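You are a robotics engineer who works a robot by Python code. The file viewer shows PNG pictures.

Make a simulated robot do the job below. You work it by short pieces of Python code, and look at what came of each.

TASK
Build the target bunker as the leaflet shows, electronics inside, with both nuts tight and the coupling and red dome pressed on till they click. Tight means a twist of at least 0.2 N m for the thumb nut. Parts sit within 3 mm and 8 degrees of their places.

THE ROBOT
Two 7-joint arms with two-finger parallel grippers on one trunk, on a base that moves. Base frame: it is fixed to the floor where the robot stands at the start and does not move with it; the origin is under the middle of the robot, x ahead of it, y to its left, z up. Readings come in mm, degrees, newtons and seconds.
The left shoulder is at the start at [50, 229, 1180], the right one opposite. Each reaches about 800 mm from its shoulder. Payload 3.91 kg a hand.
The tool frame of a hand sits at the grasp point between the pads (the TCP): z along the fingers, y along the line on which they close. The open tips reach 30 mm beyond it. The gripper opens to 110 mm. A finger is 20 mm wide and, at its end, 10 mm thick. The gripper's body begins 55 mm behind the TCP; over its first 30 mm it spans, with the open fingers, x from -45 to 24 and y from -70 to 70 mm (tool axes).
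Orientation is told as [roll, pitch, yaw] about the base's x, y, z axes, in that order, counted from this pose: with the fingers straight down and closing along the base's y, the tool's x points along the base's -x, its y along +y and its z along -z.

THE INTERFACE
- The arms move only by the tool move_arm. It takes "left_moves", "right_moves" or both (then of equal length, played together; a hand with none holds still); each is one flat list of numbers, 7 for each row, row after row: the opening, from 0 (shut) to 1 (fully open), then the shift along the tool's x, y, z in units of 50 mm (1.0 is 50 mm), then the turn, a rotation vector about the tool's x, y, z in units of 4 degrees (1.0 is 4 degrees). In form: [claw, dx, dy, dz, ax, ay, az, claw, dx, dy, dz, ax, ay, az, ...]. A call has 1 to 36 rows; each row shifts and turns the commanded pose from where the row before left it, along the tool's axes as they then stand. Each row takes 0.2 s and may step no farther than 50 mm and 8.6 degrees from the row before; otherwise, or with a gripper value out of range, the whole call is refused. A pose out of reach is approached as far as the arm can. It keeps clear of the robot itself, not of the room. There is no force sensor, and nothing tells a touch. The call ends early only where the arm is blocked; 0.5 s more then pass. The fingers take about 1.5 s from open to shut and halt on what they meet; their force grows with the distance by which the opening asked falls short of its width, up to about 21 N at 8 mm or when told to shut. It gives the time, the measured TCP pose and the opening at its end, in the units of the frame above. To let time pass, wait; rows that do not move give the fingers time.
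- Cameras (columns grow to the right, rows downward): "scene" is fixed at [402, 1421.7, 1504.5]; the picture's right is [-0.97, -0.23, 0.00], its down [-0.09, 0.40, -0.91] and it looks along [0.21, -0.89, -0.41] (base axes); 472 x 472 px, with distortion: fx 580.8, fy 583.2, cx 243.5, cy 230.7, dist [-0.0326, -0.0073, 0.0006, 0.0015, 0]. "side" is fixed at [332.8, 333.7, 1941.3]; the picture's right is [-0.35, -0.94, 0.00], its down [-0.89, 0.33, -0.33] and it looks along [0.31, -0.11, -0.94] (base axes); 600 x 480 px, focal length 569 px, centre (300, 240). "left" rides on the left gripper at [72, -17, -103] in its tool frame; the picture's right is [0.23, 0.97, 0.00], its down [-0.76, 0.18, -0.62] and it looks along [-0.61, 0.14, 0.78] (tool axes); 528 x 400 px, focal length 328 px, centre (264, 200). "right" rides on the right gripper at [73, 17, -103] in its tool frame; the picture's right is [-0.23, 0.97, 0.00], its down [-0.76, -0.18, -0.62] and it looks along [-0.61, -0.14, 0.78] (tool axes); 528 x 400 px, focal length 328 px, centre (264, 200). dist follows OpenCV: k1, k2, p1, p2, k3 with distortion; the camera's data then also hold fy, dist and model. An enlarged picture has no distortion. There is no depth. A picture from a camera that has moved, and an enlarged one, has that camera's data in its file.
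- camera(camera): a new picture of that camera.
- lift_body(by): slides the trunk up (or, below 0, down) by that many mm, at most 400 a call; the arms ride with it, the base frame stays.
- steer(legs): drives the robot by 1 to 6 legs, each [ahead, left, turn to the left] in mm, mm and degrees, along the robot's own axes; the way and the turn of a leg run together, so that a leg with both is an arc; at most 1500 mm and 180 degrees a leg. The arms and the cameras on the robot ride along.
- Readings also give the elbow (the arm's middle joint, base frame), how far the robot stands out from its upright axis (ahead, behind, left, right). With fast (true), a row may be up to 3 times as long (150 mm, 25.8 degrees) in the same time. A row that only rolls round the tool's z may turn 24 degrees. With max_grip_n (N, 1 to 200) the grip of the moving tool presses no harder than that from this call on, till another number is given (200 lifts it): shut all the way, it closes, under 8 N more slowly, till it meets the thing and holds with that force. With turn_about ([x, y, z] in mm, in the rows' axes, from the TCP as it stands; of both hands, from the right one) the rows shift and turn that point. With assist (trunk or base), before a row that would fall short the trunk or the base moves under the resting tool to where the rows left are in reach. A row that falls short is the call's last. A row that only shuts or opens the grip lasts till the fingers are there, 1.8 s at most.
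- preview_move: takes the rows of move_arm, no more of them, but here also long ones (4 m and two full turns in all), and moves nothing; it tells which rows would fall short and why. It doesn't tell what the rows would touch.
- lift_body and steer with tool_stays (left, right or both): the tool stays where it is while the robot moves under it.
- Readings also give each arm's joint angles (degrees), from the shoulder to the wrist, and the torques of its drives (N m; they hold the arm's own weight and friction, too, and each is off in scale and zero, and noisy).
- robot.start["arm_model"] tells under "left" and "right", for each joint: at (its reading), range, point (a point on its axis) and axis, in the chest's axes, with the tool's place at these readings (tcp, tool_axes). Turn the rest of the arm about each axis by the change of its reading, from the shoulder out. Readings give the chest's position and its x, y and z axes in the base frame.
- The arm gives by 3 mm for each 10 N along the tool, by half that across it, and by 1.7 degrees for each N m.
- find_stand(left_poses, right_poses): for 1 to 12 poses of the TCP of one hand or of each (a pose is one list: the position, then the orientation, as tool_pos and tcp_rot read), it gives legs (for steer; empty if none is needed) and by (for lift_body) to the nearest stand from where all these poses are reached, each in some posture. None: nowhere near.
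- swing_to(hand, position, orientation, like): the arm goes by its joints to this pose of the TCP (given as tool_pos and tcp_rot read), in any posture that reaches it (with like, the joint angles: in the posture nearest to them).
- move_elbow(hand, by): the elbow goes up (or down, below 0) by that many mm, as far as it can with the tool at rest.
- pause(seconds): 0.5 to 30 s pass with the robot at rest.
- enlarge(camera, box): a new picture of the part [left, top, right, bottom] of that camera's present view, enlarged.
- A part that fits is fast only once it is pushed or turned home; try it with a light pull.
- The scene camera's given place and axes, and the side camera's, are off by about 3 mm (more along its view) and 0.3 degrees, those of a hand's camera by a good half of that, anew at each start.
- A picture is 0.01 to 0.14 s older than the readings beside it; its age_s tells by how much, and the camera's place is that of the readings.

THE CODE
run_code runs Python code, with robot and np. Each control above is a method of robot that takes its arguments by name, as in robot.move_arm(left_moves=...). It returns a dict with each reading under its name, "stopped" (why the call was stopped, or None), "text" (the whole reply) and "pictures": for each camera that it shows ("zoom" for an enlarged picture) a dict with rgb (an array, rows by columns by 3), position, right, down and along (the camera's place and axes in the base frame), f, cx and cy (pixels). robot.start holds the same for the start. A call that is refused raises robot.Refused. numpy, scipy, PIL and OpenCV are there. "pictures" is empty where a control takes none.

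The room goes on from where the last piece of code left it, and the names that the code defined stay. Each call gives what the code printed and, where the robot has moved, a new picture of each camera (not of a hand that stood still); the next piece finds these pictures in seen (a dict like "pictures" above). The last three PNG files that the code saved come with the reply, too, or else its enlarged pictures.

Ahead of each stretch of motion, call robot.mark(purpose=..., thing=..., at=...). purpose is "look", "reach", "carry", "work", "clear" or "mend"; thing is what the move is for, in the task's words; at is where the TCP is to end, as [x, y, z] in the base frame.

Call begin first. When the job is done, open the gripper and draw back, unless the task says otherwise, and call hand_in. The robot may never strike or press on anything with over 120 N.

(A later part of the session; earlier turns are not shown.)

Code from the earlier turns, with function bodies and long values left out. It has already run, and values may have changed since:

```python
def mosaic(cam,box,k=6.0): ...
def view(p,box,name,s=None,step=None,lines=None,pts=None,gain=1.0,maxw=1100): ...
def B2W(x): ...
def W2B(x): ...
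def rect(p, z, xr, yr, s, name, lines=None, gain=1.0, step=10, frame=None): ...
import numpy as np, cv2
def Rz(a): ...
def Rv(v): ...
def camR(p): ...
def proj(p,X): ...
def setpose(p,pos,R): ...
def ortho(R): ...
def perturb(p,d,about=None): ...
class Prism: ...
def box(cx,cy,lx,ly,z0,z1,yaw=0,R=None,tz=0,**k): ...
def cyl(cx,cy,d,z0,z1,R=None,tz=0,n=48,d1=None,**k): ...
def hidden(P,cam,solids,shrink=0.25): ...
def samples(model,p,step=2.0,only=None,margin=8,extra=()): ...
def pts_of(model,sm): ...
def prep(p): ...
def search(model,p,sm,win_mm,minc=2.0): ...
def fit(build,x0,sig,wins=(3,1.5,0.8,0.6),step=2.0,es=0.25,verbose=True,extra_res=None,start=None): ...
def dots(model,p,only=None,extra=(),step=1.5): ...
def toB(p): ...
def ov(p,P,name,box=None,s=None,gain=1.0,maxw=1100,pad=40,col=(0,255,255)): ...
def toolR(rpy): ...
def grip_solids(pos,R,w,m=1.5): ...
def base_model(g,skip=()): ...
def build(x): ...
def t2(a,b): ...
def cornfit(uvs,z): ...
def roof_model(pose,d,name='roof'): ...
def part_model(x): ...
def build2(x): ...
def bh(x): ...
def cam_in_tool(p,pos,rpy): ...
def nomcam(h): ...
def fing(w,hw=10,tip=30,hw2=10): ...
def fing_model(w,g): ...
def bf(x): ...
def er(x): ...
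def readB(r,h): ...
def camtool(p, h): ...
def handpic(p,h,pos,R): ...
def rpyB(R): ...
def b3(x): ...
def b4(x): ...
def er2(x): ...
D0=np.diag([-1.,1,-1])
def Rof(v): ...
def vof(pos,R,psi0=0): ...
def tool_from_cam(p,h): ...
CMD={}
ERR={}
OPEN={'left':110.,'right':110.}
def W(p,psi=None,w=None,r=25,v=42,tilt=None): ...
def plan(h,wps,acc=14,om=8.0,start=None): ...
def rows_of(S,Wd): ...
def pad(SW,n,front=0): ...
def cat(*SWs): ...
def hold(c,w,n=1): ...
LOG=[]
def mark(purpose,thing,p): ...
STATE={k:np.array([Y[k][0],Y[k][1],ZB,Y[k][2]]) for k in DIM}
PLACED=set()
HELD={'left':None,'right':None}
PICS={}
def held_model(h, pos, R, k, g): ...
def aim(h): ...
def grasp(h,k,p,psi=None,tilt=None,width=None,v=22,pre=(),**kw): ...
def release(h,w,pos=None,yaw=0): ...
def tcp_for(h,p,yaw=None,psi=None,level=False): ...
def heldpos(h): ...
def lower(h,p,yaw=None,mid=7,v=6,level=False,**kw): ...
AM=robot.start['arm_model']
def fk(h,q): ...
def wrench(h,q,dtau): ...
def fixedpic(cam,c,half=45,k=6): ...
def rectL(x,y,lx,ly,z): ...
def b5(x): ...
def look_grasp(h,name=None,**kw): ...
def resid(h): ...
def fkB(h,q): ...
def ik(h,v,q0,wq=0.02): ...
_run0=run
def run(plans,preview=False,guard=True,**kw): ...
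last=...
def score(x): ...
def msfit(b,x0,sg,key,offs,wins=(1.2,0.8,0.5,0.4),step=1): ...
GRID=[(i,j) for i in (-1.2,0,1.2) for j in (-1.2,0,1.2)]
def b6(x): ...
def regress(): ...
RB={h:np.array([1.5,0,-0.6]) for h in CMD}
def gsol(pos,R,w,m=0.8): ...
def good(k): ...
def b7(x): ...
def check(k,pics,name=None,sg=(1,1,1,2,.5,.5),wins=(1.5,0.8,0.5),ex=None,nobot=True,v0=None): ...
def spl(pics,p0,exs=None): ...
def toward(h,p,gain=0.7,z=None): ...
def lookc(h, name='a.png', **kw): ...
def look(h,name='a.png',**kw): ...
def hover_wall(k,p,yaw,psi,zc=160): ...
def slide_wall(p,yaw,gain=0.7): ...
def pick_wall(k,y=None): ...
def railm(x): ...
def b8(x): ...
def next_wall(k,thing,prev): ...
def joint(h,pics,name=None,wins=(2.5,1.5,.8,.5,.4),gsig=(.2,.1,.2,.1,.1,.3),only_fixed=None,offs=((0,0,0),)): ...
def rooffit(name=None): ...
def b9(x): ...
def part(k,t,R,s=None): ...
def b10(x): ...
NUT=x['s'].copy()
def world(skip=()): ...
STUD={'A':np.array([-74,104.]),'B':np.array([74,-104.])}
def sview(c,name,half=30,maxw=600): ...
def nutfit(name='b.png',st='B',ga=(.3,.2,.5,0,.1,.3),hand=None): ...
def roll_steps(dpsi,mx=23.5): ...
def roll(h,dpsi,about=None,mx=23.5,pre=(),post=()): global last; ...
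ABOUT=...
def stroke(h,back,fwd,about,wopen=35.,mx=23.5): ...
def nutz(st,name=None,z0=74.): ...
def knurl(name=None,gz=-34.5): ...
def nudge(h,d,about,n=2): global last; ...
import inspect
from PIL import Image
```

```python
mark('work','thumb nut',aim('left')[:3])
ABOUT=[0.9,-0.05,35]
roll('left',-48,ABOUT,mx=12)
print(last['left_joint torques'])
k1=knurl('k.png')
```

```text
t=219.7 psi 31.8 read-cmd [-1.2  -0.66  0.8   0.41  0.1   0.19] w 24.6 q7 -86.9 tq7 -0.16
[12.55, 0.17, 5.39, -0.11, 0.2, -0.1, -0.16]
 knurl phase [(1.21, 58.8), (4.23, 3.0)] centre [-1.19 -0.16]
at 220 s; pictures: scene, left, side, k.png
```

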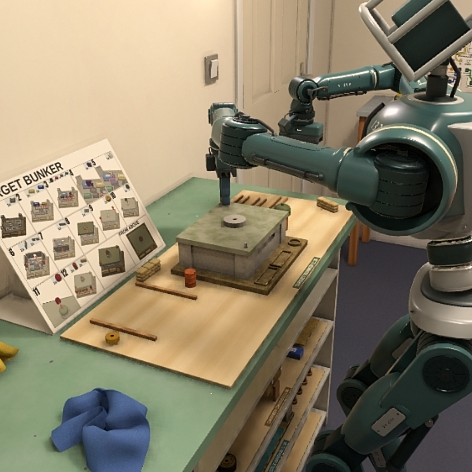

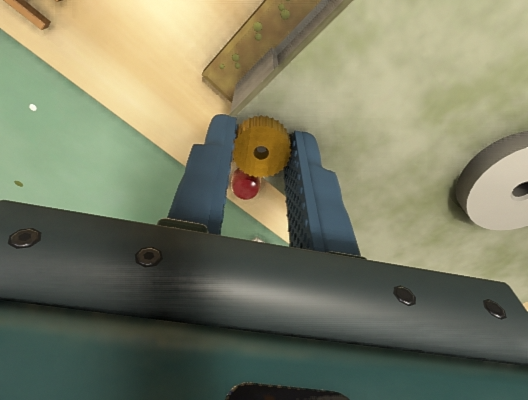

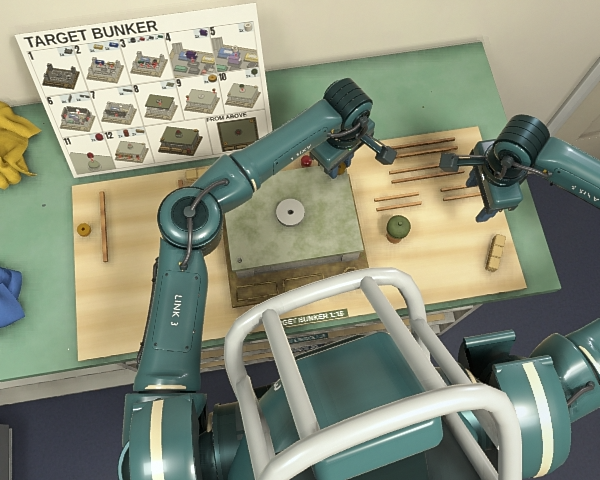

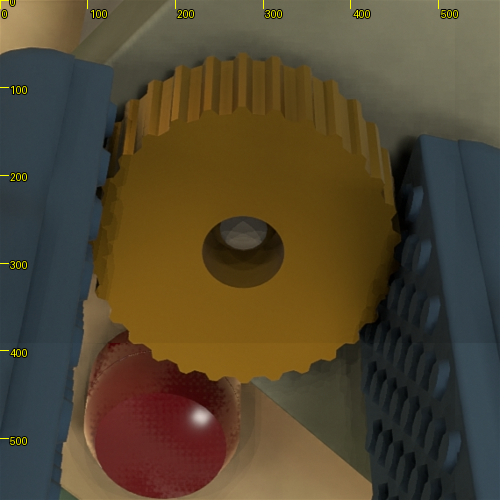

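```python
nudge('left',-8,ABOUT,n=1)
k2=knurl('k.png')
nutz('B','z.png',72.4)
```

```text
t=220.2 psi 23.8 read-cmd [-1.5  -0.9   0.8   0.61  0.3   0.28] w 24.8 q7 -94.9 tq [12.4, -0.85, 6.15, -1.06, -0.29, -0.29, -0.18]
 knurl phase [(-2.94, 53.8), (-1.69, 6.9)] centre [-0.81 -0.06]
 nut x,z [74.01 72.33] [(43, 0.81, 0.112)]
at 220 s; pictures: scene, left, side, k.png, z.png
```

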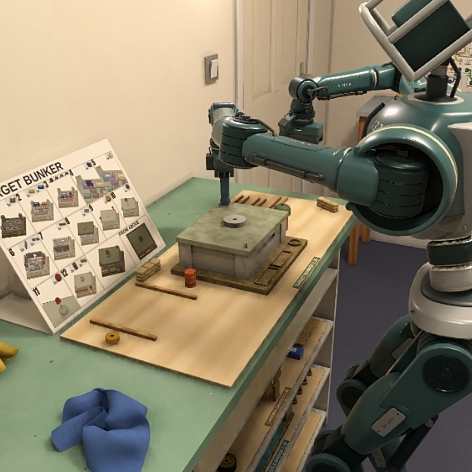

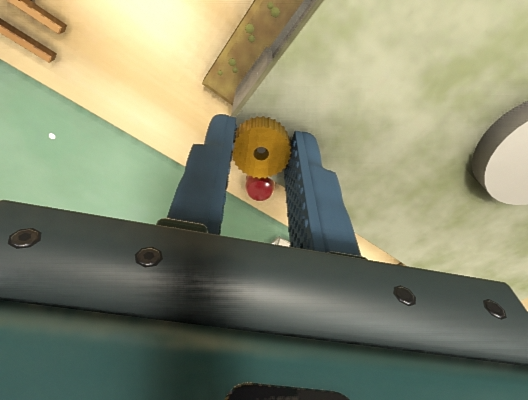

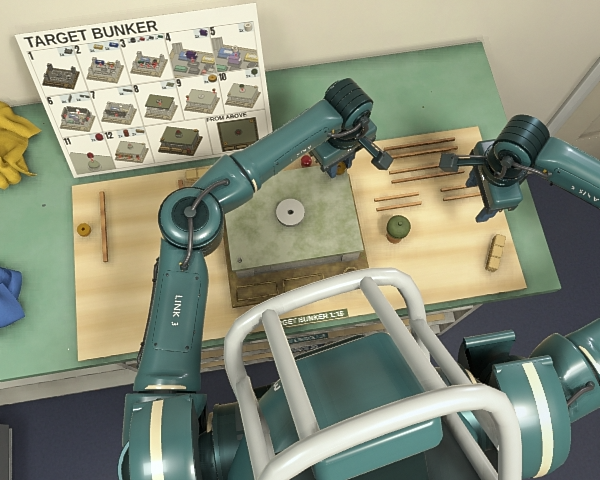

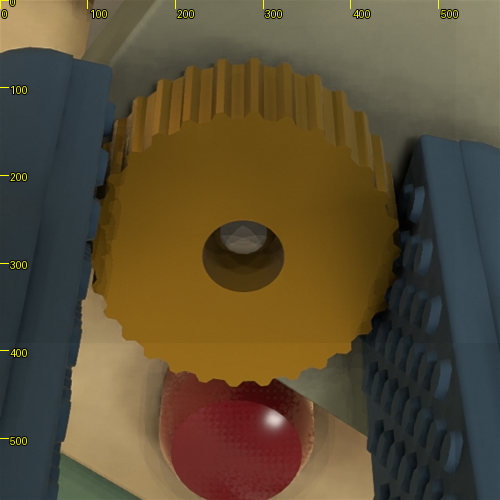

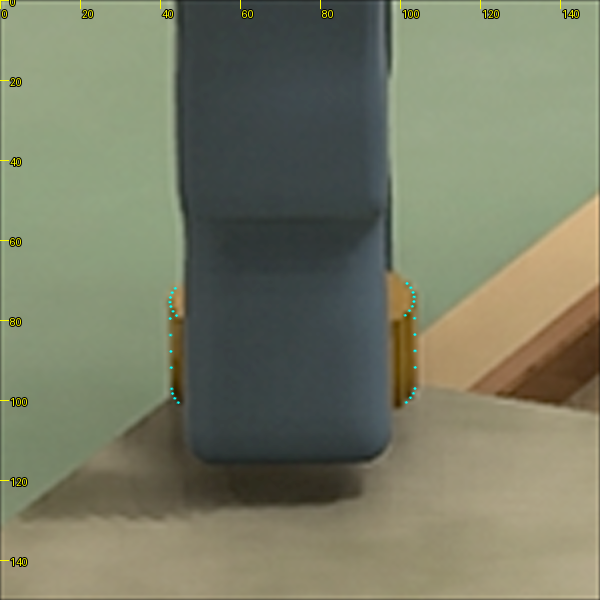

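```python
r=robot.camera(camera='left'); print([k for k in r.keys()]); print(r['text'][:600]); print(RB)
keepE=ERR['left'].copy()
x0=look('left','a.png',gsig=(.3,.2,.5,0,.1,.3),starts=2,maxw=800); P0=PICS['left']; A0=aim('left').copy(); rd0=vof(*readB(last,'left'),CMD['left'][3]); tq0=last['left_joint torques']; ja0=last['left_joint angles']
print('aim',A0,'read',rd0)
```

```text
['stopped', 'text', 'taken', 'pictures']
taken
{'right': array([ 1.5,  0. , -0.6]), 'left': array([ 1.5,  0. , -0.6])}
 fit [(430, 0.8, 0.068)] [(235, [74.3, -103.9, 108.0]), (235, [74.3, -103.9, 108.0])]
 tool [  74.28 -103.92  108.02   24.39   -0.04    0.26] sd [0.1  0.05 0.08] 
  minus aim [-0.23 -0.22 -0.04  0.52  0.23  0.4 ] minus read [ 0.34  0.12  0.25  0.11 -0.09  0.  ]
 held nut2 [ -0.75  -0.05 -34.56   0.     0.01  -0.12] sd [0.19 0.07 0.32] change [-0.07 -0.09 -0.    0.    0.01 -0.06]
 part at [  73.46 -104.29   73.47   24.38    0.02    0.15]
aim [  74.28 -103.92  108.02   24.39   -0.04    0.26] read [  72.22 -104.83  108.2    24.4     0.1     0.26]
at 220 s; pictures: a.png
```

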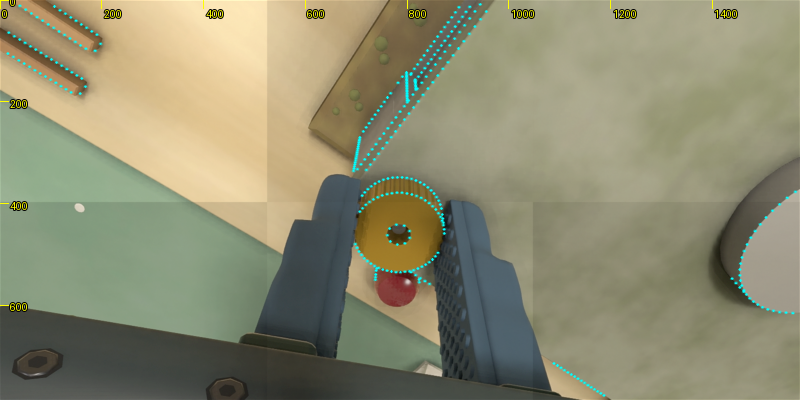

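```python
mark('clear','thumb nut',aim('left')[:3])
SW=release('left',35,pos=[74,-104,72.3]); run({'left':SW})
rd1=vof(*readB(last,'left'),CMD['left'][3]); print('read change',rd1-rd0,'tq',tq0,last['left_joint torques'],ja0,last['left_joint angles'])
x1=look('left','a.png',starts=2,maxw=800); A1=aim('left').copy(); print('camera change',A1-A0)
k3=knurl('k.png')
```

```text
t=220.7 left 1 rows; aim [  74.28 -103.92  108.02   24.39   -0.04    0.26] read-cmd [-0.68 -0.95  0.9   0.11 -0.06  0.12] w 34.7 q [ 93.  -9. -97.  52. -83.  86. -95.]
read change [ 0.82 -0.05  0.1  -0.5  -0.36 -0.16] tq [12.4, -0.85, 6.15, -1.06, -0.29, -0.29, -0.18] [12.09, 0.15, 5.23, -1.1, 0.11, 0.06, -0.05] [93.4, -9.4, -96.9, 52.2, -82.6, 86.3, -94.9] [93.4, -9.2, -96.8, 52.4, -82.6, 86.1, -95.3]
 fit [(464, 0.83, 0.081)] [(233, [75.2, -103.9, 108.2]), (233, [75.2, -103.9, 108.2])]
 tool [  75.18 -103.94  108.21   23.89   -0.25    0.14] sd [0.07 0.04 0.08] 
  minus aim [ 0.9  -0.02  0.19 -0.5  -0.21 -0.12] minus read [-0.57  0.06 -0.27  0.02 -0.    0.01]
camera change [ 0.9  -0.02  0.19 -0.5  -0.21 -0.12]
 knurl phase [(-2.5, 49.0), (-1.75, 10.6)] centre [-1.71  0.34]
at 221 s; pictures: scene, left, side, a.png, k.png
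```

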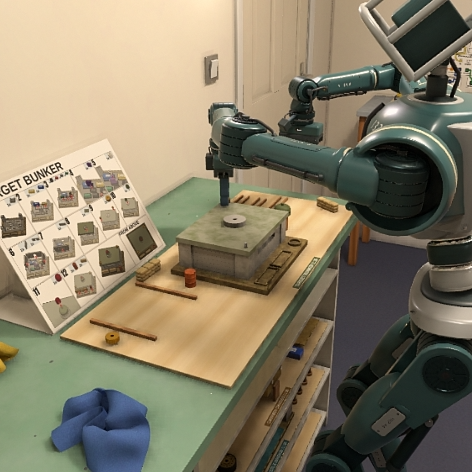

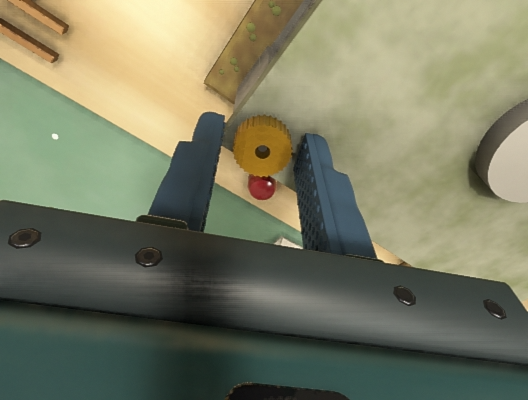

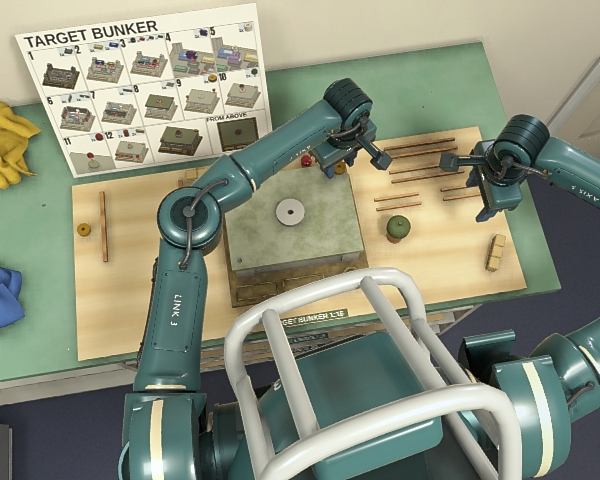

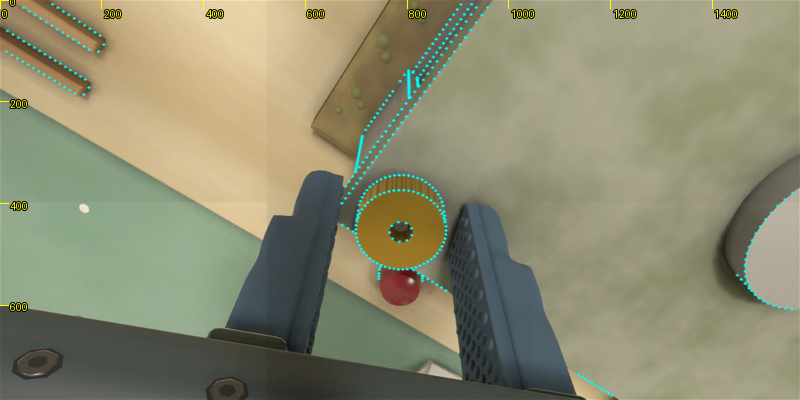

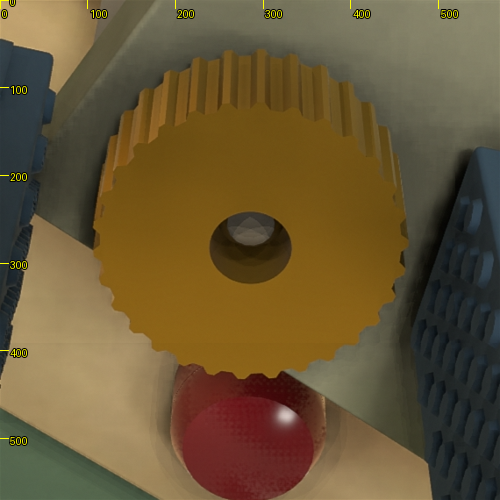

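```python
mark('work','thumb nut',[74,-104,107.5])
SW=plan('left',[W([74.1,-103.9,107.6],v=6)],acc=6)
run({'left':cat(SW,hold(SW[0][-1],0,1))})
HELD['left']=('nut2',np.array([0,0,-35.2,0,0,0.])); PLACED.discard('nut2')
tqg=last['left_joint torques']; rdg=vof(*readB(last,'left'),CMD['left'][3]); print(tqg,last['left_joint angles'])
kA=knurl(None,gz=-35.2)
roll('left',-41,None,mx=14)
print(last['left_joint torques'],last['left_joint angles'])
kB=knurl('k.png',gz=-35.2)
```

```text
t=221.4 left 2 rows; aim [  74.1  -103.9   107.6    23.89   -0.25    0.14] read-cmd [ 0.04 -0.14  0.11  0.11  0.03  0.16] w 24.9 q [ 93.  -9. -97.  53. -83.  86. -95.]
[12.46, 0.95, 5.55, -0.45, 0.05, -0.02, 0.0] [93.3, -9.1, -96.9, 52.8, -82.7, 86.0, -95.0]
 knurl phase [(-2.49, 36.7), (-1.81, 6.3)] centre [0.63 0.07]
t=222.6 psi -17.2 read-cmd [ 0.33 -0.09  0.21  0.31 -0.03  0.3 ] w 24.9 q7 -135.8 tq7 -0.17
[12.11, -0.42, 5.68, -1.05, -0.1, 0.09, -0.17] [92.7, -9.1, -95.8, 52.6, -83.8, 86.7, -135.8]
 knurl phase [(1.72, 32.8), (1.79, 9.7)] centre [0.34 0.04]
at 223 s; pictures: scene, left, side, k.png
```

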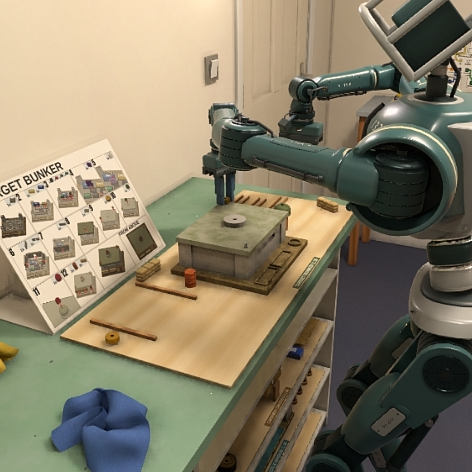

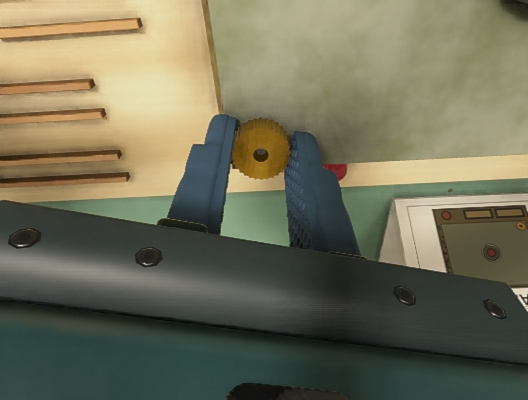

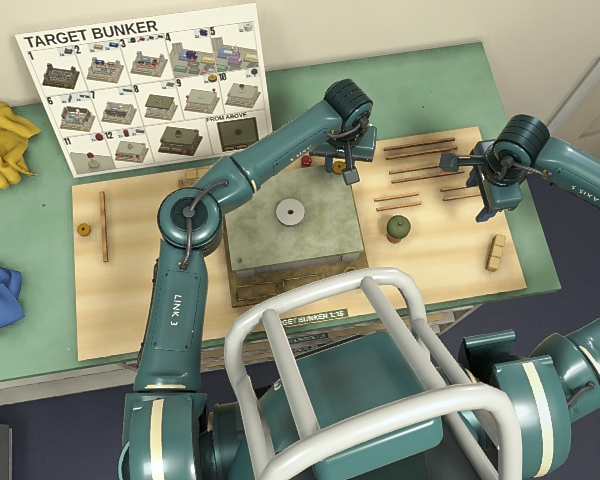

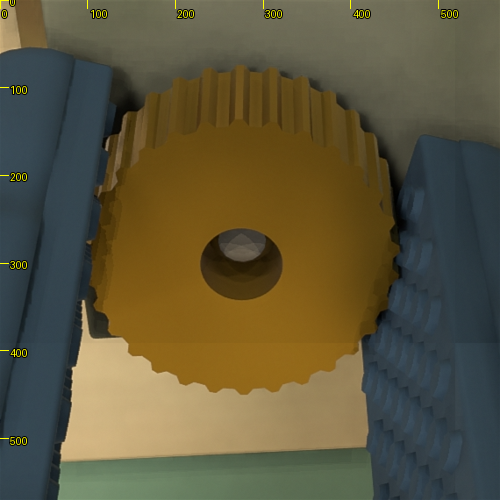

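```python
mark('look','thumb nut',[74,-104,107.5])
rA=vof(*readB(last,'left'),CMD['left'][3]); tA=np.array(last['left_joint torques']); cA=CMD['left'].copy()
p=aim('left')[:3]+[0,0,-6.8]
SW=plan('left',[W(p,v=3)],acc=4); run({'left':cat(SW,hold(SW[0][-1],0,1))})
rB=vof(*readB(last,'left'),CMD['left'][3]); tB=np.array(last['left_joint torques'])
print('moved',rB-rA,'cmd',CMD['left']-cA,'dtau',tB-tA,'tq7',tB[6])
print('wrench',wrench('left',last['left_joint angles'],tB-tA))
kC=knurl('k.png',gz=-35.2)
```

```text
t=223.6 left 5 rows; aim [  74.1  -103.9   100.8   -17.11   -0.25    0.14] read-cmd [ 0.23 -0.1   6.41  0.21 -0.02 -0.02] w 24.8 q [  93.   -9.  -96.   52.  -84.   86. -136.]
moved [-0.1  -0.02 -0.6  -0.1   0.01 -0.32] cmd [ 0.   0.  -6.8  0.   0.   0. ] dtau [-4.56  0.63 -3.49  1.3   0.11 -0.31  0.11] tq7 -0.06
wrench [ -9.49   8.09 -11.15  -1.38  -2.2    0.14]
 knurl phase [(2.04, 29.4), (2.0, 10.6)] centre [0.6  0.12]
at 224 s; pictures: scene, side, k.png
```

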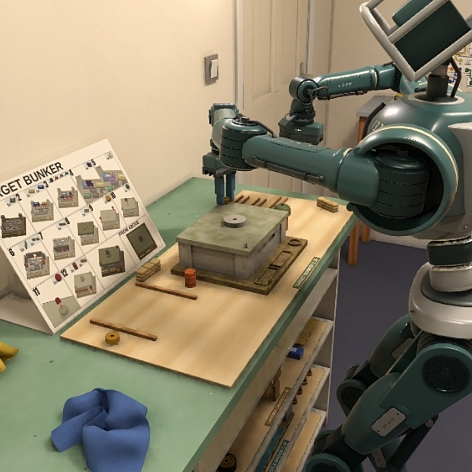

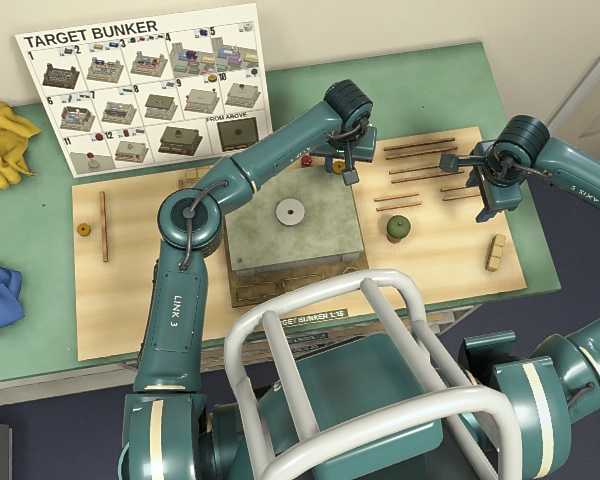

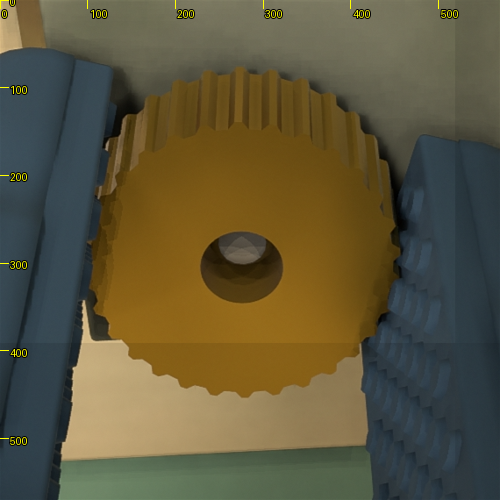

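```python
q=last['left_joint angles']; o=fk('left',q); J=o[2]; print(o[0]); print(np.round(J,3))
print('expected',np.round(J.T@np.array([0,0,-20.7,0,0,0]),2)); print('seen',tB-tA, tA, tB)
print(last['text'])
Image.fromarray(seen['side']['rgb'][100:260,250:450]).save('a.png')
```

```text
[ 513.94  -93.95 -193.85]
[[ 0.19  0.32 -0.04 -0.27 -0.17 -0.09 -0.  ]
 [ 0.    0.46 -0.21 -0.15 -0.09  0.17 -0.  ]
 [ 0.46  0.01  0.24 -0.03  0.   -0.    0.  ]
 [ 0.   -0.04 -0.99  0.06 -0.48  0.88 -0.  ]
 [-1.    0.    0.16  0.1   0.88  0.48  0.  ]
 [ 0.    1.   -0.04 -0.99  0.06 -0.    1.  ]]
expected [-9.6  -0.3  -5.06  0.65 -0.01  0.01 -0.  ]
seen [-4.56  0.63 -3.49  1.3   0.11 -0.31  0.11] [12.11 -0.42  5.68 -1.05 -0.1   0.09 -0.17] [ 7.55  0.21  2.19  0.25  0.01 -0.22 -0.06]
time: 223.6
left_tool_pos: [760.6, 100.8, 989.1]
left_tcp_rot: [-0.2, -0.1, -27.9]
left_grip_width: 24.8
left_joint angles: [92.6, -9.2, -95.8, 52.4, -84.1, 86.5, -136.0]
left_joint torques: [7.55, 0.21, 2.19, 0.25, 0.01, -0.22, -0.06]
left_elbow: [649.1, 380.8, 1194.5]
right_tool_pos: [601.7, -99.0, 1021.9]
right_tcp_rot: [0.3, -0.1, -100.7]
right_grip_width: 57.7
right_joint angles: [118.4, 69.6, -117.4, 116.4, -81.9, 85.1, -45.6]
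right_joint torques: [8.34, -3.46, 6.51, -0.53, 0.21, -0.03, 0.09]
right_elbow: [339.2, -245.7, 1233.0]
left joints allow a turn about the tool's z of: [30.0, -310.0]
trunk travel left (down, up): [-400.0, 103.0]
robot x, y, heading: [273.7, 290.0, -10.6]
stands out: [561.0, 295.0, 295.0, 581.0]
chest position: [272.6, 288.5, 1181.7]
chest axes: [[0.983, -0.1837, 0.0011], [0.1837, 0.983, -0.0004], [-0.0011, 0.0006, 1.0]]
at 224 s; pictures: a.png
```

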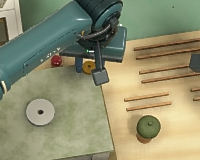

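```python
p=aim('left')[:3]+[0,0,-2.5]
SW=plan('left',[W(p,v=3)],acc=4); run({'left':SW})
rC=vof(*readB(last,'left'),CMD['left'][3]); tC=np.array(last['left_joint torques'])
print('moved',rC-rA,'cmd',CMD['left']-cA,'dtau',tC-tA,tC,last['left_joint angles'],last['chest position'])
kC=knurl('k.png',gz=-35.2)
pc=fixedpic('scene',np.array([74,-104,82.]),24); view(pc,None,'z.png',maxw=600)
```

```text
t=224.3 left 2 rows; aim [  74.1  -103.9    98.3   -17.11   -0.25    0.14] read-cmd [-0.05 -1.28  6.01  0.11  0.08 -0.36] w 24.7 q [  92.   -9.  -96.   53.  -84.   86. -136.]
moved [-0.38 -1.19 -3.5  -0.2   0.11 -0.66] cmd [ 0.   0.  -9.3  0.   0.   0. ] dtau [-4.65 -0.48 -3.46  1.68  0.54 -0.21  0.12] [ 7.46 -0.9   2.22  0.63  0.44 -0.12 -0.05] [92.5, -8.9, -96.0, 53.1, -84.4, 86.1, -135.6] [272.9, 288.4, 1181.6]
 knurl phase [(2.07, 8.1), (1.81, 9.6)] centre [1.73 0.36]
at 224 s; pictures: scene, side, k.png, z.png
```

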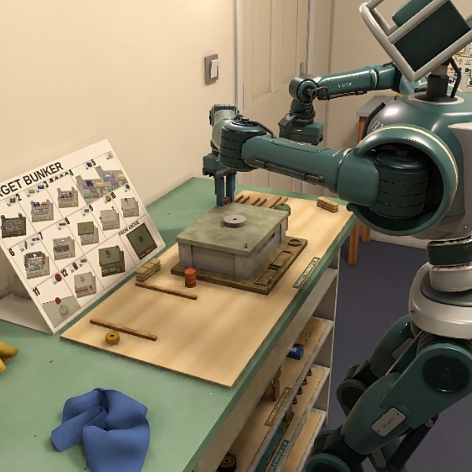

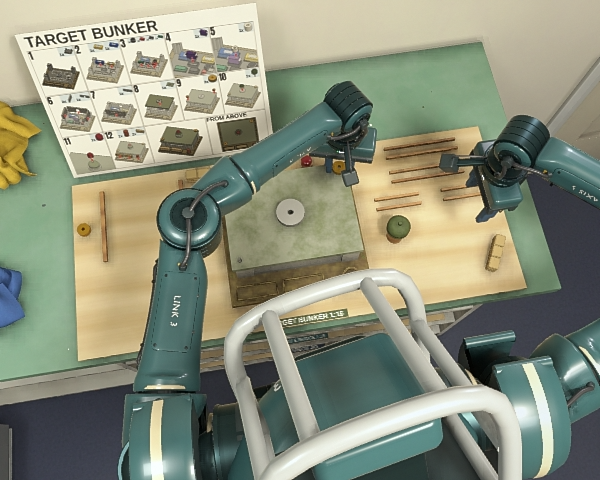

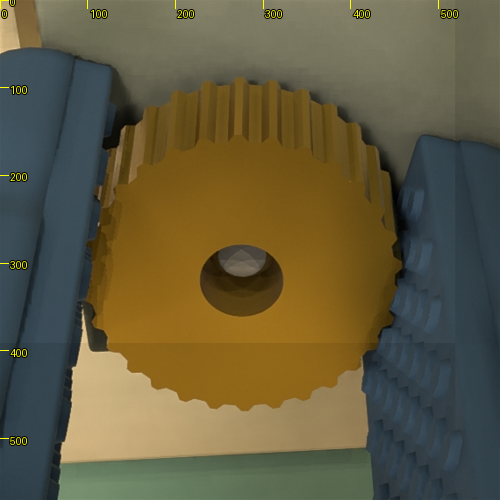

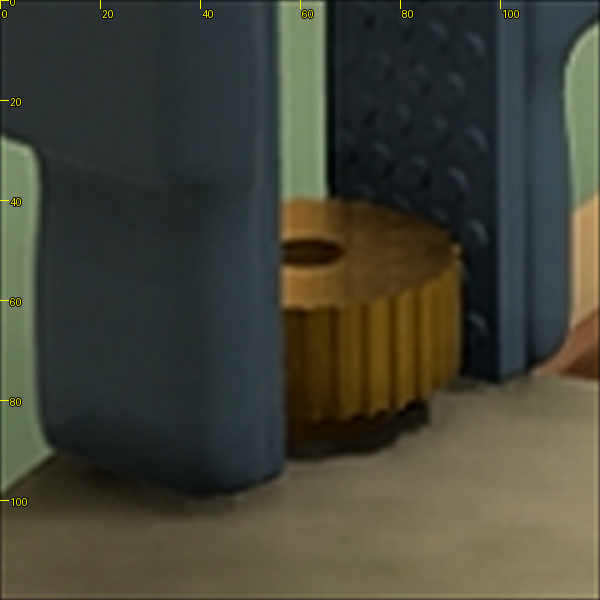

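```python
import linecache,re
ks=[k for k in linecache.cache.keys() if not str(k).endswith('.py') or 'site-packages' not in str(k)]
print(len(ks),ks[:5],ks[-3:])
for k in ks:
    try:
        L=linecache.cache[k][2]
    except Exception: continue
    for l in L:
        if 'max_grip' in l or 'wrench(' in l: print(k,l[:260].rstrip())
print([k for k in robot.start.keys()])
print(robot.start['text'][:3000])
Image.fromarray(seen['side']['rgb'][100:260,250:450]).save('a.png')
```

```text
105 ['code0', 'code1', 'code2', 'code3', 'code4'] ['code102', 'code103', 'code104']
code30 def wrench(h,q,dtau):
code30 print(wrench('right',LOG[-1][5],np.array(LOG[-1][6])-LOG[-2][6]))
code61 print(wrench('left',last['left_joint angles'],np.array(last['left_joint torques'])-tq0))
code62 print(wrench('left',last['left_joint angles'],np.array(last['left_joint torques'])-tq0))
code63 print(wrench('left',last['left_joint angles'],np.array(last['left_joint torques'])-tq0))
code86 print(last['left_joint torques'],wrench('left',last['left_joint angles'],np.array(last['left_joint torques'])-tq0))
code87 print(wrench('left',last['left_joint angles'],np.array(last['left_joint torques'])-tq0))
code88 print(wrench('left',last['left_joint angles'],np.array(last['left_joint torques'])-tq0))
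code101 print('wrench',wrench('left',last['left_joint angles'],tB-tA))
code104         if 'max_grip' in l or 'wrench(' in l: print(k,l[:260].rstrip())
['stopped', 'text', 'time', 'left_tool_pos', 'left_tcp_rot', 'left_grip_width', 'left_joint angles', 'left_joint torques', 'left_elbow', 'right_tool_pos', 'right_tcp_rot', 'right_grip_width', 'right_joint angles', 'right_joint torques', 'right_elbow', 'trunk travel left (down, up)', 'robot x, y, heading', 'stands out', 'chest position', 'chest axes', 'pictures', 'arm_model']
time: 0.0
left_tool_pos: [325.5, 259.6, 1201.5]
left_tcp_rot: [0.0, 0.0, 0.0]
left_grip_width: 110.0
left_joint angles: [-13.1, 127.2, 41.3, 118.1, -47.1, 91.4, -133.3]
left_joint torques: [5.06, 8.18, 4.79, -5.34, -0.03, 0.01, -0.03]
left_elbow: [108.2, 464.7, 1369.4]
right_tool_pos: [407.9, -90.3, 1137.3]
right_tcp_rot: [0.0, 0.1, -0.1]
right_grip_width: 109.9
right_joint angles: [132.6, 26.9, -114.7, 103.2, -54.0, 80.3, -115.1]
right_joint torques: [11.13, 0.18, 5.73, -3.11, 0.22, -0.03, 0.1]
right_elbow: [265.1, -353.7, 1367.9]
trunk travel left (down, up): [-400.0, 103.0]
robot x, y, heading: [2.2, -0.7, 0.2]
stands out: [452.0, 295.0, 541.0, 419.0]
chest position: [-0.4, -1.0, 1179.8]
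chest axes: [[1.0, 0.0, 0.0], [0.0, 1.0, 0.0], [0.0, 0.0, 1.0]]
at 224 s; pictures: a.png
```

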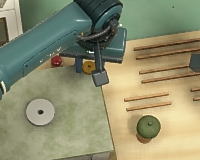

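```python
print(len(LOG)); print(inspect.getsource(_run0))
for e in LOG:
    if e[1]=='left' or e[0]=='left': print([np.round(x,2).tolist() if not isinstance(x,str) else x for x in e])
Image.fromarray(seen['side']['rgb'][100:260,250:450]).save('a.png')
```

```text
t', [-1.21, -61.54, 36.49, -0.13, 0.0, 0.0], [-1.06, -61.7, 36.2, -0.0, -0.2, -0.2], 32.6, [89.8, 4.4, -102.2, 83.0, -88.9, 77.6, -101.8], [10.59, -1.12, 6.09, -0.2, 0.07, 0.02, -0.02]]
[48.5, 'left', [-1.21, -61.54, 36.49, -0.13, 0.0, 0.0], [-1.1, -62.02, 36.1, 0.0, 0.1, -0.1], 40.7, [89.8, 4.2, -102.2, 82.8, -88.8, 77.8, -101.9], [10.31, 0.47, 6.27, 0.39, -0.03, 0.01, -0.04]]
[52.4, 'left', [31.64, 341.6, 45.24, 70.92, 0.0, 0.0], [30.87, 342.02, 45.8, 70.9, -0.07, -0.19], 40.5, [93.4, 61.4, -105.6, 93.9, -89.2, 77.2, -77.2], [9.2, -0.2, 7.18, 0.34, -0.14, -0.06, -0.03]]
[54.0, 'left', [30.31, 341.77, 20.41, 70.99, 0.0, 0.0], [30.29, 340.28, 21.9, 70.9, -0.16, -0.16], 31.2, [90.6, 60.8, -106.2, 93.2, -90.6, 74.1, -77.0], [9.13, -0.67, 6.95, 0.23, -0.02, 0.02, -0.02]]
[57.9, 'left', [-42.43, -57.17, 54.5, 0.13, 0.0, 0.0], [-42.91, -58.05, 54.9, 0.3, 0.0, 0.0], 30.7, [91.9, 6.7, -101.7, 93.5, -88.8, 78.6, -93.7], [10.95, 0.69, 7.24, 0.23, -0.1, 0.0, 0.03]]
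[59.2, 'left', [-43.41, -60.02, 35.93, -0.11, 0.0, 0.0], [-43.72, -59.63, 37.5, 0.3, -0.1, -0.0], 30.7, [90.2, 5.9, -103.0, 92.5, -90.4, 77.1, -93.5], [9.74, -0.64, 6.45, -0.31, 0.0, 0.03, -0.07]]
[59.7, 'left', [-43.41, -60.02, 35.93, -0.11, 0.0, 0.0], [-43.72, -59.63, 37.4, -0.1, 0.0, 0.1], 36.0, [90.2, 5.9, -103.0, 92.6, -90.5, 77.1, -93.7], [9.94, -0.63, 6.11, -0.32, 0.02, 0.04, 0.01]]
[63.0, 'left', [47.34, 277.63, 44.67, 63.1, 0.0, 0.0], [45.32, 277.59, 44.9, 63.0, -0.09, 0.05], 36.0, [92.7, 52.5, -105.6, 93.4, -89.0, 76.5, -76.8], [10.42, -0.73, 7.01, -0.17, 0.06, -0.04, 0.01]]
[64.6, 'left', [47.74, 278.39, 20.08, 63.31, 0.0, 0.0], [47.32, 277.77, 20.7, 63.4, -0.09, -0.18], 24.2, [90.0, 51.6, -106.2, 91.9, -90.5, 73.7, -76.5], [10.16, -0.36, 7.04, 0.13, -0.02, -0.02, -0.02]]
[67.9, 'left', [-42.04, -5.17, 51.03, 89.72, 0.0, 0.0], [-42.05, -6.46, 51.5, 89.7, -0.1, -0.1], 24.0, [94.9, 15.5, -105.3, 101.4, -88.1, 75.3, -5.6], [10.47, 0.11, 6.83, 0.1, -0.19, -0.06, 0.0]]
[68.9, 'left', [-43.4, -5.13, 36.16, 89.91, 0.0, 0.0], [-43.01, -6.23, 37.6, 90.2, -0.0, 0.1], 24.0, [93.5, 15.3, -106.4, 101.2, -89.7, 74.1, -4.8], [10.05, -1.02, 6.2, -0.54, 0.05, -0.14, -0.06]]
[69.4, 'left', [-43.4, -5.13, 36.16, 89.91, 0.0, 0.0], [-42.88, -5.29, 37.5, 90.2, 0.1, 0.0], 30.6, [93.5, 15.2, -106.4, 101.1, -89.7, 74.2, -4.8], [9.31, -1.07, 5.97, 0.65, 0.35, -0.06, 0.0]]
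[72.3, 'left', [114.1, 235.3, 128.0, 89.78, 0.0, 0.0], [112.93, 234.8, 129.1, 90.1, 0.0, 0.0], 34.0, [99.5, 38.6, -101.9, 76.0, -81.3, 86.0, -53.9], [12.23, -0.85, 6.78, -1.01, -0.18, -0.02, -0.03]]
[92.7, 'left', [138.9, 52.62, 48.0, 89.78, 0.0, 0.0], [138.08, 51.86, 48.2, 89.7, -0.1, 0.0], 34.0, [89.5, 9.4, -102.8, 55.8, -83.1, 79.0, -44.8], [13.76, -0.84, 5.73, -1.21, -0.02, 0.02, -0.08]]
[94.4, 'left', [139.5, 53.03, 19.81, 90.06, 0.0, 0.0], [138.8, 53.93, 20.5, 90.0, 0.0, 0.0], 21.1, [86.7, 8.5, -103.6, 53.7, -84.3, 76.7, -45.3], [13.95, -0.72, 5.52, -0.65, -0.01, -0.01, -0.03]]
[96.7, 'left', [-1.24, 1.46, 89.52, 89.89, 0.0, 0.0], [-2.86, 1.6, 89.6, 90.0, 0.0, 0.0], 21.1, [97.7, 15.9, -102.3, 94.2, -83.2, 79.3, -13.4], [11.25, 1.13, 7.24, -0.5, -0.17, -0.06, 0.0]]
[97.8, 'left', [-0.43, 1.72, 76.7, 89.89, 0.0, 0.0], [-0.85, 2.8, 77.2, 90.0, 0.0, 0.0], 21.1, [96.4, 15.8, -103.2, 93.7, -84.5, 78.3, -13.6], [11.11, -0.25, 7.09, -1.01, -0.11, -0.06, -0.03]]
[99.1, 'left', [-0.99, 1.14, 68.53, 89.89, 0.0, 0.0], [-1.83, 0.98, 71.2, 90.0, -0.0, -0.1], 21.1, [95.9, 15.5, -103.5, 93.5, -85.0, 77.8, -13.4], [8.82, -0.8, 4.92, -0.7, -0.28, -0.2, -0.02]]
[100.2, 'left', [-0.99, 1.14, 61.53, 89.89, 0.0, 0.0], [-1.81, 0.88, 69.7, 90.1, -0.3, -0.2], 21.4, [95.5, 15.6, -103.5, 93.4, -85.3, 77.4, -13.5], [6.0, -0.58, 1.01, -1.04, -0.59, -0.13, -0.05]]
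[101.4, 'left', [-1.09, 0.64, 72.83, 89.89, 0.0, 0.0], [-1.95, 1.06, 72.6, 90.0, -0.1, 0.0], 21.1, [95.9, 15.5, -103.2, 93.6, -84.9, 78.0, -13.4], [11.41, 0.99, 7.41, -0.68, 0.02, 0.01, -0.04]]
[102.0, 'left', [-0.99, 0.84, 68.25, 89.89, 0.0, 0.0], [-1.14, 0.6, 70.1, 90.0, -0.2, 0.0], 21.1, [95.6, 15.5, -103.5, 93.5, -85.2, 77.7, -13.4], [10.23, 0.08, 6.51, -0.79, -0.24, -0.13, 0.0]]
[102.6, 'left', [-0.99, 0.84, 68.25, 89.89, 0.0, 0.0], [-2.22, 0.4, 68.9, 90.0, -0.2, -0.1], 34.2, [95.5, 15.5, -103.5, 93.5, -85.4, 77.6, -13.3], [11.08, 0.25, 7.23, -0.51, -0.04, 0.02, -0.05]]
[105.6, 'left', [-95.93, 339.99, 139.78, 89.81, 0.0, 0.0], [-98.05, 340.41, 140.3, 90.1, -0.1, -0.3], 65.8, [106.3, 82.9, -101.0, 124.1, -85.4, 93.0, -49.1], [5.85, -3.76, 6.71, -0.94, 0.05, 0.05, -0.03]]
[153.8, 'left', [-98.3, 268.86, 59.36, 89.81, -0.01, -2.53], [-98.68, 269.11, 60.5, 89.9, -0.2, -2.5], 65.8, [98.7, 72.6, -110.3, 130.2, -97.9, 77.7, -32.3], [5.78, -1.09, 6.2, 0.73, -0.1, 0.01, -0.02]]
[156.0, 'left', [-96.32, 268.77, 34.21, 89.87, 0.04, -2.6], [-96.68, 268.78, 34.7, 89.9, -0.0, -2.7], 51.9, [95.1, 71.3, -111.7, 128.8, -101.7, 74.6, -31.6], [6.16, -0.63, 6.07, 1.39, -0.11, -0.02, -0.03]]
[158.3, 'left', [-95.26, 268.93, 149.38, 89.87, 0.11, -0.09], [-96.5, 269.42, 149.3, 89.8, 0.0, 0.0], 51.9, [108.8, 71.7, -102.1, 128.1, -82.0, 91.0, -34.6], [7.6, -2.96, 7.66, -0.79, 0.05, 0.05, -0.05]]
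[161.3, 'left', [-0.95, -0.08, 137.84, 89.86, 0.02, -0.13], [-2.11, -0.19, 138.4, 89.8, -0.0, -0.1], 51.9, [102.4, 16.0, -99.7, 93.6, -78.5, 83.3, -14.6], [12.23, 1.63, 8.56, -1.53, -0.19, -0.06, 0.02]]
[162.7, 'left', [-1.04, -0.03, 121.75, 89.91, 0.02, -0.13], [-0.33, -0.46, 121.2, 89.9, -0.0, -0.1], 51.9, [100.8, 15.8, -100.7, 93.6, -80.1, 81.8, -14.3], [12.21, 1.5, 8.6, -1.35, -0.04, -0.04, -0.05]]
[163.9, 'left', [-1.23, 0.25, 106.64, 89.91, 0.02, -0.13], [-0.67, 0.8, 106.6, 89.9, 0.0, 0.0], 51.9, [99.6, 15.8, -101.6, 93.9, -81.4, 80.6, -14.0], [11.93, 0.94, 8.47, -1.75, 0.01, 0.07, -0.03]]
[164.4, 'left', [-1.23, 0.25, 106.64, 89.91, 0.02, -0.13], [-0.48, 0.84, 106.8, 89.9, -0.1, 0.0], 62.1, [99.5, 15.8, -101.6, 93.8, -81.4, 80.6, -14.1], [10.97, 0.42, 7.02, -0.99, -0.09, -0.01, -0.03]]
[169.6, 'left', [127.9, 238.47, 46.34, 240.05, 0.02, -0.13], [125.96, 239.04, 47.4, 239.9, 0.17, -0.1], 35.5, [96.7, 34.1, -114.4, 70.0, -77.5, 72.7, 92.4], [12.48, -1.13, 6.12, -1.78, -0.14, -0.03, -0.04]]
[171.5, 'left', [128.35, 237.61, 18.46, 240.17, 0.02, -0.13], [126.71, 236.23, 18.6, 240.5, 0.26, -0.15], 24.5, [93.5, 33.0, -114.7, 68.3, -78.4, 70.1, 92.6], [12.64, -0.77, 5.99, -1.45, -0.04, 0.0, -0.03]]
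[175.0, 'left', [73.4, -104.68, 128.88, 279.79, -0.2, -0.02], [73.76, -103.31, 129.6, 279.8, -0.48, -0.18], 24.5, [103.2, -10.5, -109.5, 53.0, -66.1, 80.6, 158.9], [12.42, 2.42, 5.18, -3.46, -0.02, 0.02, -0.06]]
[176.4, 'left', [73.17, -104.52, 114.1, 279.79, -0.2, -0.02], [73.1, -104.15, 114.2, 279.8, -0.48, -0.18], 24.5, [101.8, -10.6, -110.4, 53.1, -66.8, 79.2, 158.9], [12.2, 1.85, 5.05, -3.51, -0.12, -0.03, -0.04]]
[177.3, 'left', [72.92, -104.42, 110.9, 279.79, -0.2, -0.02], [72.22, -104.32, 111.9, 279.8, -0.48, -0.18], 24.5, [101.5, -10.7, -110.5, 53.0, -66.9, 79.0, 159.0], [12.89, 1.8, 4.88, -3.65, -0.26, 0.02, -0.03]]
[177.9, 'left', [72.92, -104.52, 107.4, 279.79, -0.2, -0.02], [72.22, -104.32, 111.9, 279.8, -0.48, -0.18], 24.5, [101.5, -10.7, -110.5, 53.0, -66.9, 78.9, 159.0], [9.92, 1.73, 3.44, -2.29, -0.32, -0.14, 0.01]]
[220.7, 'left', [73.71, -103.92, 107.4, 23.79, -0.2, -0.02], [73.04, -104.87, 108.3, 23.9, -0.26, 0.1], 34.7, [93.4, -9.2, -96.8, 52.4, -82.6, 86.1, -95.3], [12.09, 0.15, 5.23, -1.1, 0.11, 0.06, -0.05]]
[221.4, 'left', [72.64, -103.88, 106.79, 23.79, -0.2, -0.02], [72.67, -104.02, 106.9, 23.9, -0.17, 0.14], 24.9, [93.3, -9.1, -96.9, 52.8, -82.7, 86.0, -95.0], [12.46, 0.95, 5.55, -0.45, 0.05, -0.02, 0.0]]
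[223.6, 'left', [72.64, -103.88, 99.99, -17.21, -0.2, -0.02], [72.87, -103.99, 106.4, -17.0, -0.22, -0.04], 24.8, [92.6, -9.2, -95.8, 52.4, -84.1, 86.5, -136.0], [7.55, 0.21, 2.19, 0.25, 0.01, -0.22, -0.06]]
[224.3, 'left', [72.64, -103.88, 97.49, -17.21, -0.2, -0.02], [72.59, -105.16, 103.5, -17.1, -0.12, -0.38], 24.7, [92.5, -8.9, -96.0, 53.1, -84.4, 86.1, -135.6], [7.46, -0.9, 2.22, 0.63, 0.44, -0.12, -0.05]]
at 224 s; pictures: a.png
```

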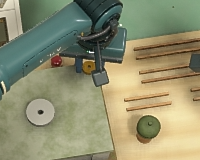

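```python
from scipy.optimize import least_squares
def jz(h,q):
    m=AM[h]; R=np.eye(3); t=np.zeros(3); ax=[];pt=[]
    for i in range(7):
        a=R@np.array(m['axis'][i]); a/=np.linalg.norm(a); p=R@np.array(m['point'][i])+t; ax.append(a);pt.append(p)
        Q=Rv(a*(q[i]-m['at'][i])); R=Q@R; t=Q@(t-p)+p
    tcp=R@np.array(m['tcp'])+t; Rt=R@np.array(m['tool_axes']).T
    f=lambda P,n:np.array([np.cross(ax[i],P-pt[i])[2]/1000 if i<n else 0 for i in range(7)])
    return f(pt[3],3),f(tcp,7),f(tcp+Rt[:,0]*100,7)-f(tcp,7),f(pt[5],5)
D=[(e[0],e[1],np.array(e[5]),np.array(e[6]),e[3][2]-e[2][2]) for e in LOG]+[(0,h,np.array(robot.start[h+'_joint angles']),np.array(robot.start[h+'_joint torques']),0) for h in('left','right')]
JJ=[jz(d[1],d[2]) for d in D]
def res(x,full=False):
    Me,Mw,Mc=x[:3]; s=x[3:11].reshape(2,4); o=x[11:19].reshape(2,4); out=[]
    for d,j in zip(D,JJ):
        a=0 if d[1]=='left' else 1
        G=9.81*(Me*j[0]+Mw*j[1]+Mc*j[2])[:4]; out.append(d[3][:4]-s[a]*G-o[a])
    out=np.array(out)
    if full: return out
    return np.r_[out.ravel()/.4,(s.ravel()-1)/.2,o.ravel()/1.0]
x=least_squares(res,np.r_[1,2,0,np.ones(8),np.zeros(8)],loss='soft_l1'); 
sd=np.sqrt(np.diag(np.linalg.inv(x.jac.T@x.jac))); x=x.x
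print('M',x[:3]); print('scale',x[3:11].reshape(2,4),'sd',sd[3:11]); print('off',x[11:].reshape(2,4))
R_=res(x,True); s=x[3:11].reshape(2,4)
for d,j,r in zip(D,JJ,R_):
    a=0 if d[1]=='left' else 1
    F=-r/np.where(np.abs(j[1][:4])>.15,j[1][:4],np.nan)/s[a]
    if abs(np.nanmean(F))>2.5 or d[4]>2: print(d[0],d[1],'give',round(d[4],1),'F',F,'Jz',j[1][:4])
Image.fromarray(seen['side']['rgb'][100:260,250:450]).save('a.png')
```

```text
M [2.32 2.31 0.06]
scale [[0.74 1.37 0.99 1.2 ]
 [0.89 0.98 0.89 0.88]] sd [0.08 0.15 0.12 0.14 0.09 0.11 0.12 0.11]
off [[-0.61 -0.27 -0.46  0.2 ]
 [-0.4   0.32  0.19  0.33]]
15.9 right give -0.0 F [-2.39   nan -2.65   nan] Jz [ 0.43  0.03  0.29 -0.06]
16.8 right give 2.8 F [4.29  nan 4.54  nan] Jz [ 0.43  0.03  0.29 -0.05]
17.4 right give 1.9 F [8.08  nan 6.24  nan] Jz [ 0.43  0.03  0.29 -0.06]
30.9 left give 32.1 F [-0.94   nan  1.23  1.13] Jz [ 0.52  0.05  0.19 -0.18]
69.4 left give 1.3 F [3.88  nan 3.04  nan] Jz [ 0.35  0.01  0.31 -0.01]
78.2 right give 1.6 F [3.69  nan 3.28  nan] Jz [ 0.35  0.03  0.3  -0.04]
78.8 right give 2.1 F [5.61  nan 5.22  nan] Jz [ 0.35  0.03  0.3  -0.04]
99.1 left give 2.7 F [7.54  nan 6.84  nan] Jz [ 0.39  0.02  0.31 -0.03]
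100.2 left give 8.2 F [17.35   nan 19.5    nan] Jz [ 0.39  0.02  0.31 -0.03]
112.0 right give 0.8 F [-3.7    nan -2.26   nan] Jz [ 0.39  0.06  0.29 -0.07]
158.3 left give -0.1 F [-6.36   nan -6.45   nan] Jz [ 0.3  -0.02  0.27 -0.04]
161.3 left give 0.6 F [-4.69   nan -5.     nan] Jz [ 0.39  0.05  0.31 -0.06]
162.7 left give -0.5 F [-4.45   nan -5.05   nan] Jz [ 0.39  0.04  0.31 -0.05]
163.9 left give -0.0 F [-3.46   nan -4.62   nan] Jz [ 0.39  0.04  0.31 -0.05]
177.9 left give 4.5 F [6.4   nan 6.72  nan] Jz [ 0.46  0.06  0.23 -0.12]
223.6 left give 6.4 F [13.53   nan 13.49   nan] Jz [ 0.46  0.01  0.24 -0.03]
224.3 left give 6.0 F [13.8    nan 13.44   nan] Jz [ 0.46  0.01  0.25 -0.03]
at 224 s; pictures: a.png
```

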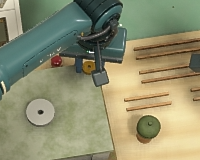

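```python
mark('reach','thumb nut',[74,-104,122])
p=aim('left')[:3]; print(p)
SW=plan('left',[W([74.1,-103.9,105.6],v=8)],acc=8)
HELD['left']=None; PLACED.add('nut2')
SW=cat(SW,hold(SW[0][-1],33,1))
keep=OPEN['left']; OPEN['left']=33.
S2=plan('left',[W([74.1,-103.9,123.0],psi=20,v=14)],acc=8,start=SW[0][-1]); OPEN['left']=keep
SW=cat(SW,S2,hold(S2[0][-1],10,1))
run({'left':SW})
x=look('left','a.png',starts=2,maxw=900)
print(last['left_joint torques'])
```

```text
[  74.1 -103.9   98.3]
t=227.5 left 11 rows; aim [  74.1  -103.9   123.     20.     -0.25    0.14] read-cmd [-0.37  0.39  0.41  0.09  0.08 -0.24] w 9.4 q [ 95.  -9. -96.  53. -83.  88. -99.]
 fit [(472, 0.86, 0.07)] [(273, [73.3, -103.8, 122.4]), (272, [73.3, -103.8, 122.4])]
 tool [  73.34 -103.79  122.44   19.89   -0.07   -0.19] sd [0.08 0.04 0.08] 
  minus aim [-0.76  0.11 -0.56 -0.11  0.17 -0.33] minus read [-1.21 -0.57  0.08 -0.02 -0.    0.04]
[12.32, 0.83, 5.61, -0.97, 0.02, 0.01, -0.05]
at 228 s; pictures: scene, left, side, a.png
```

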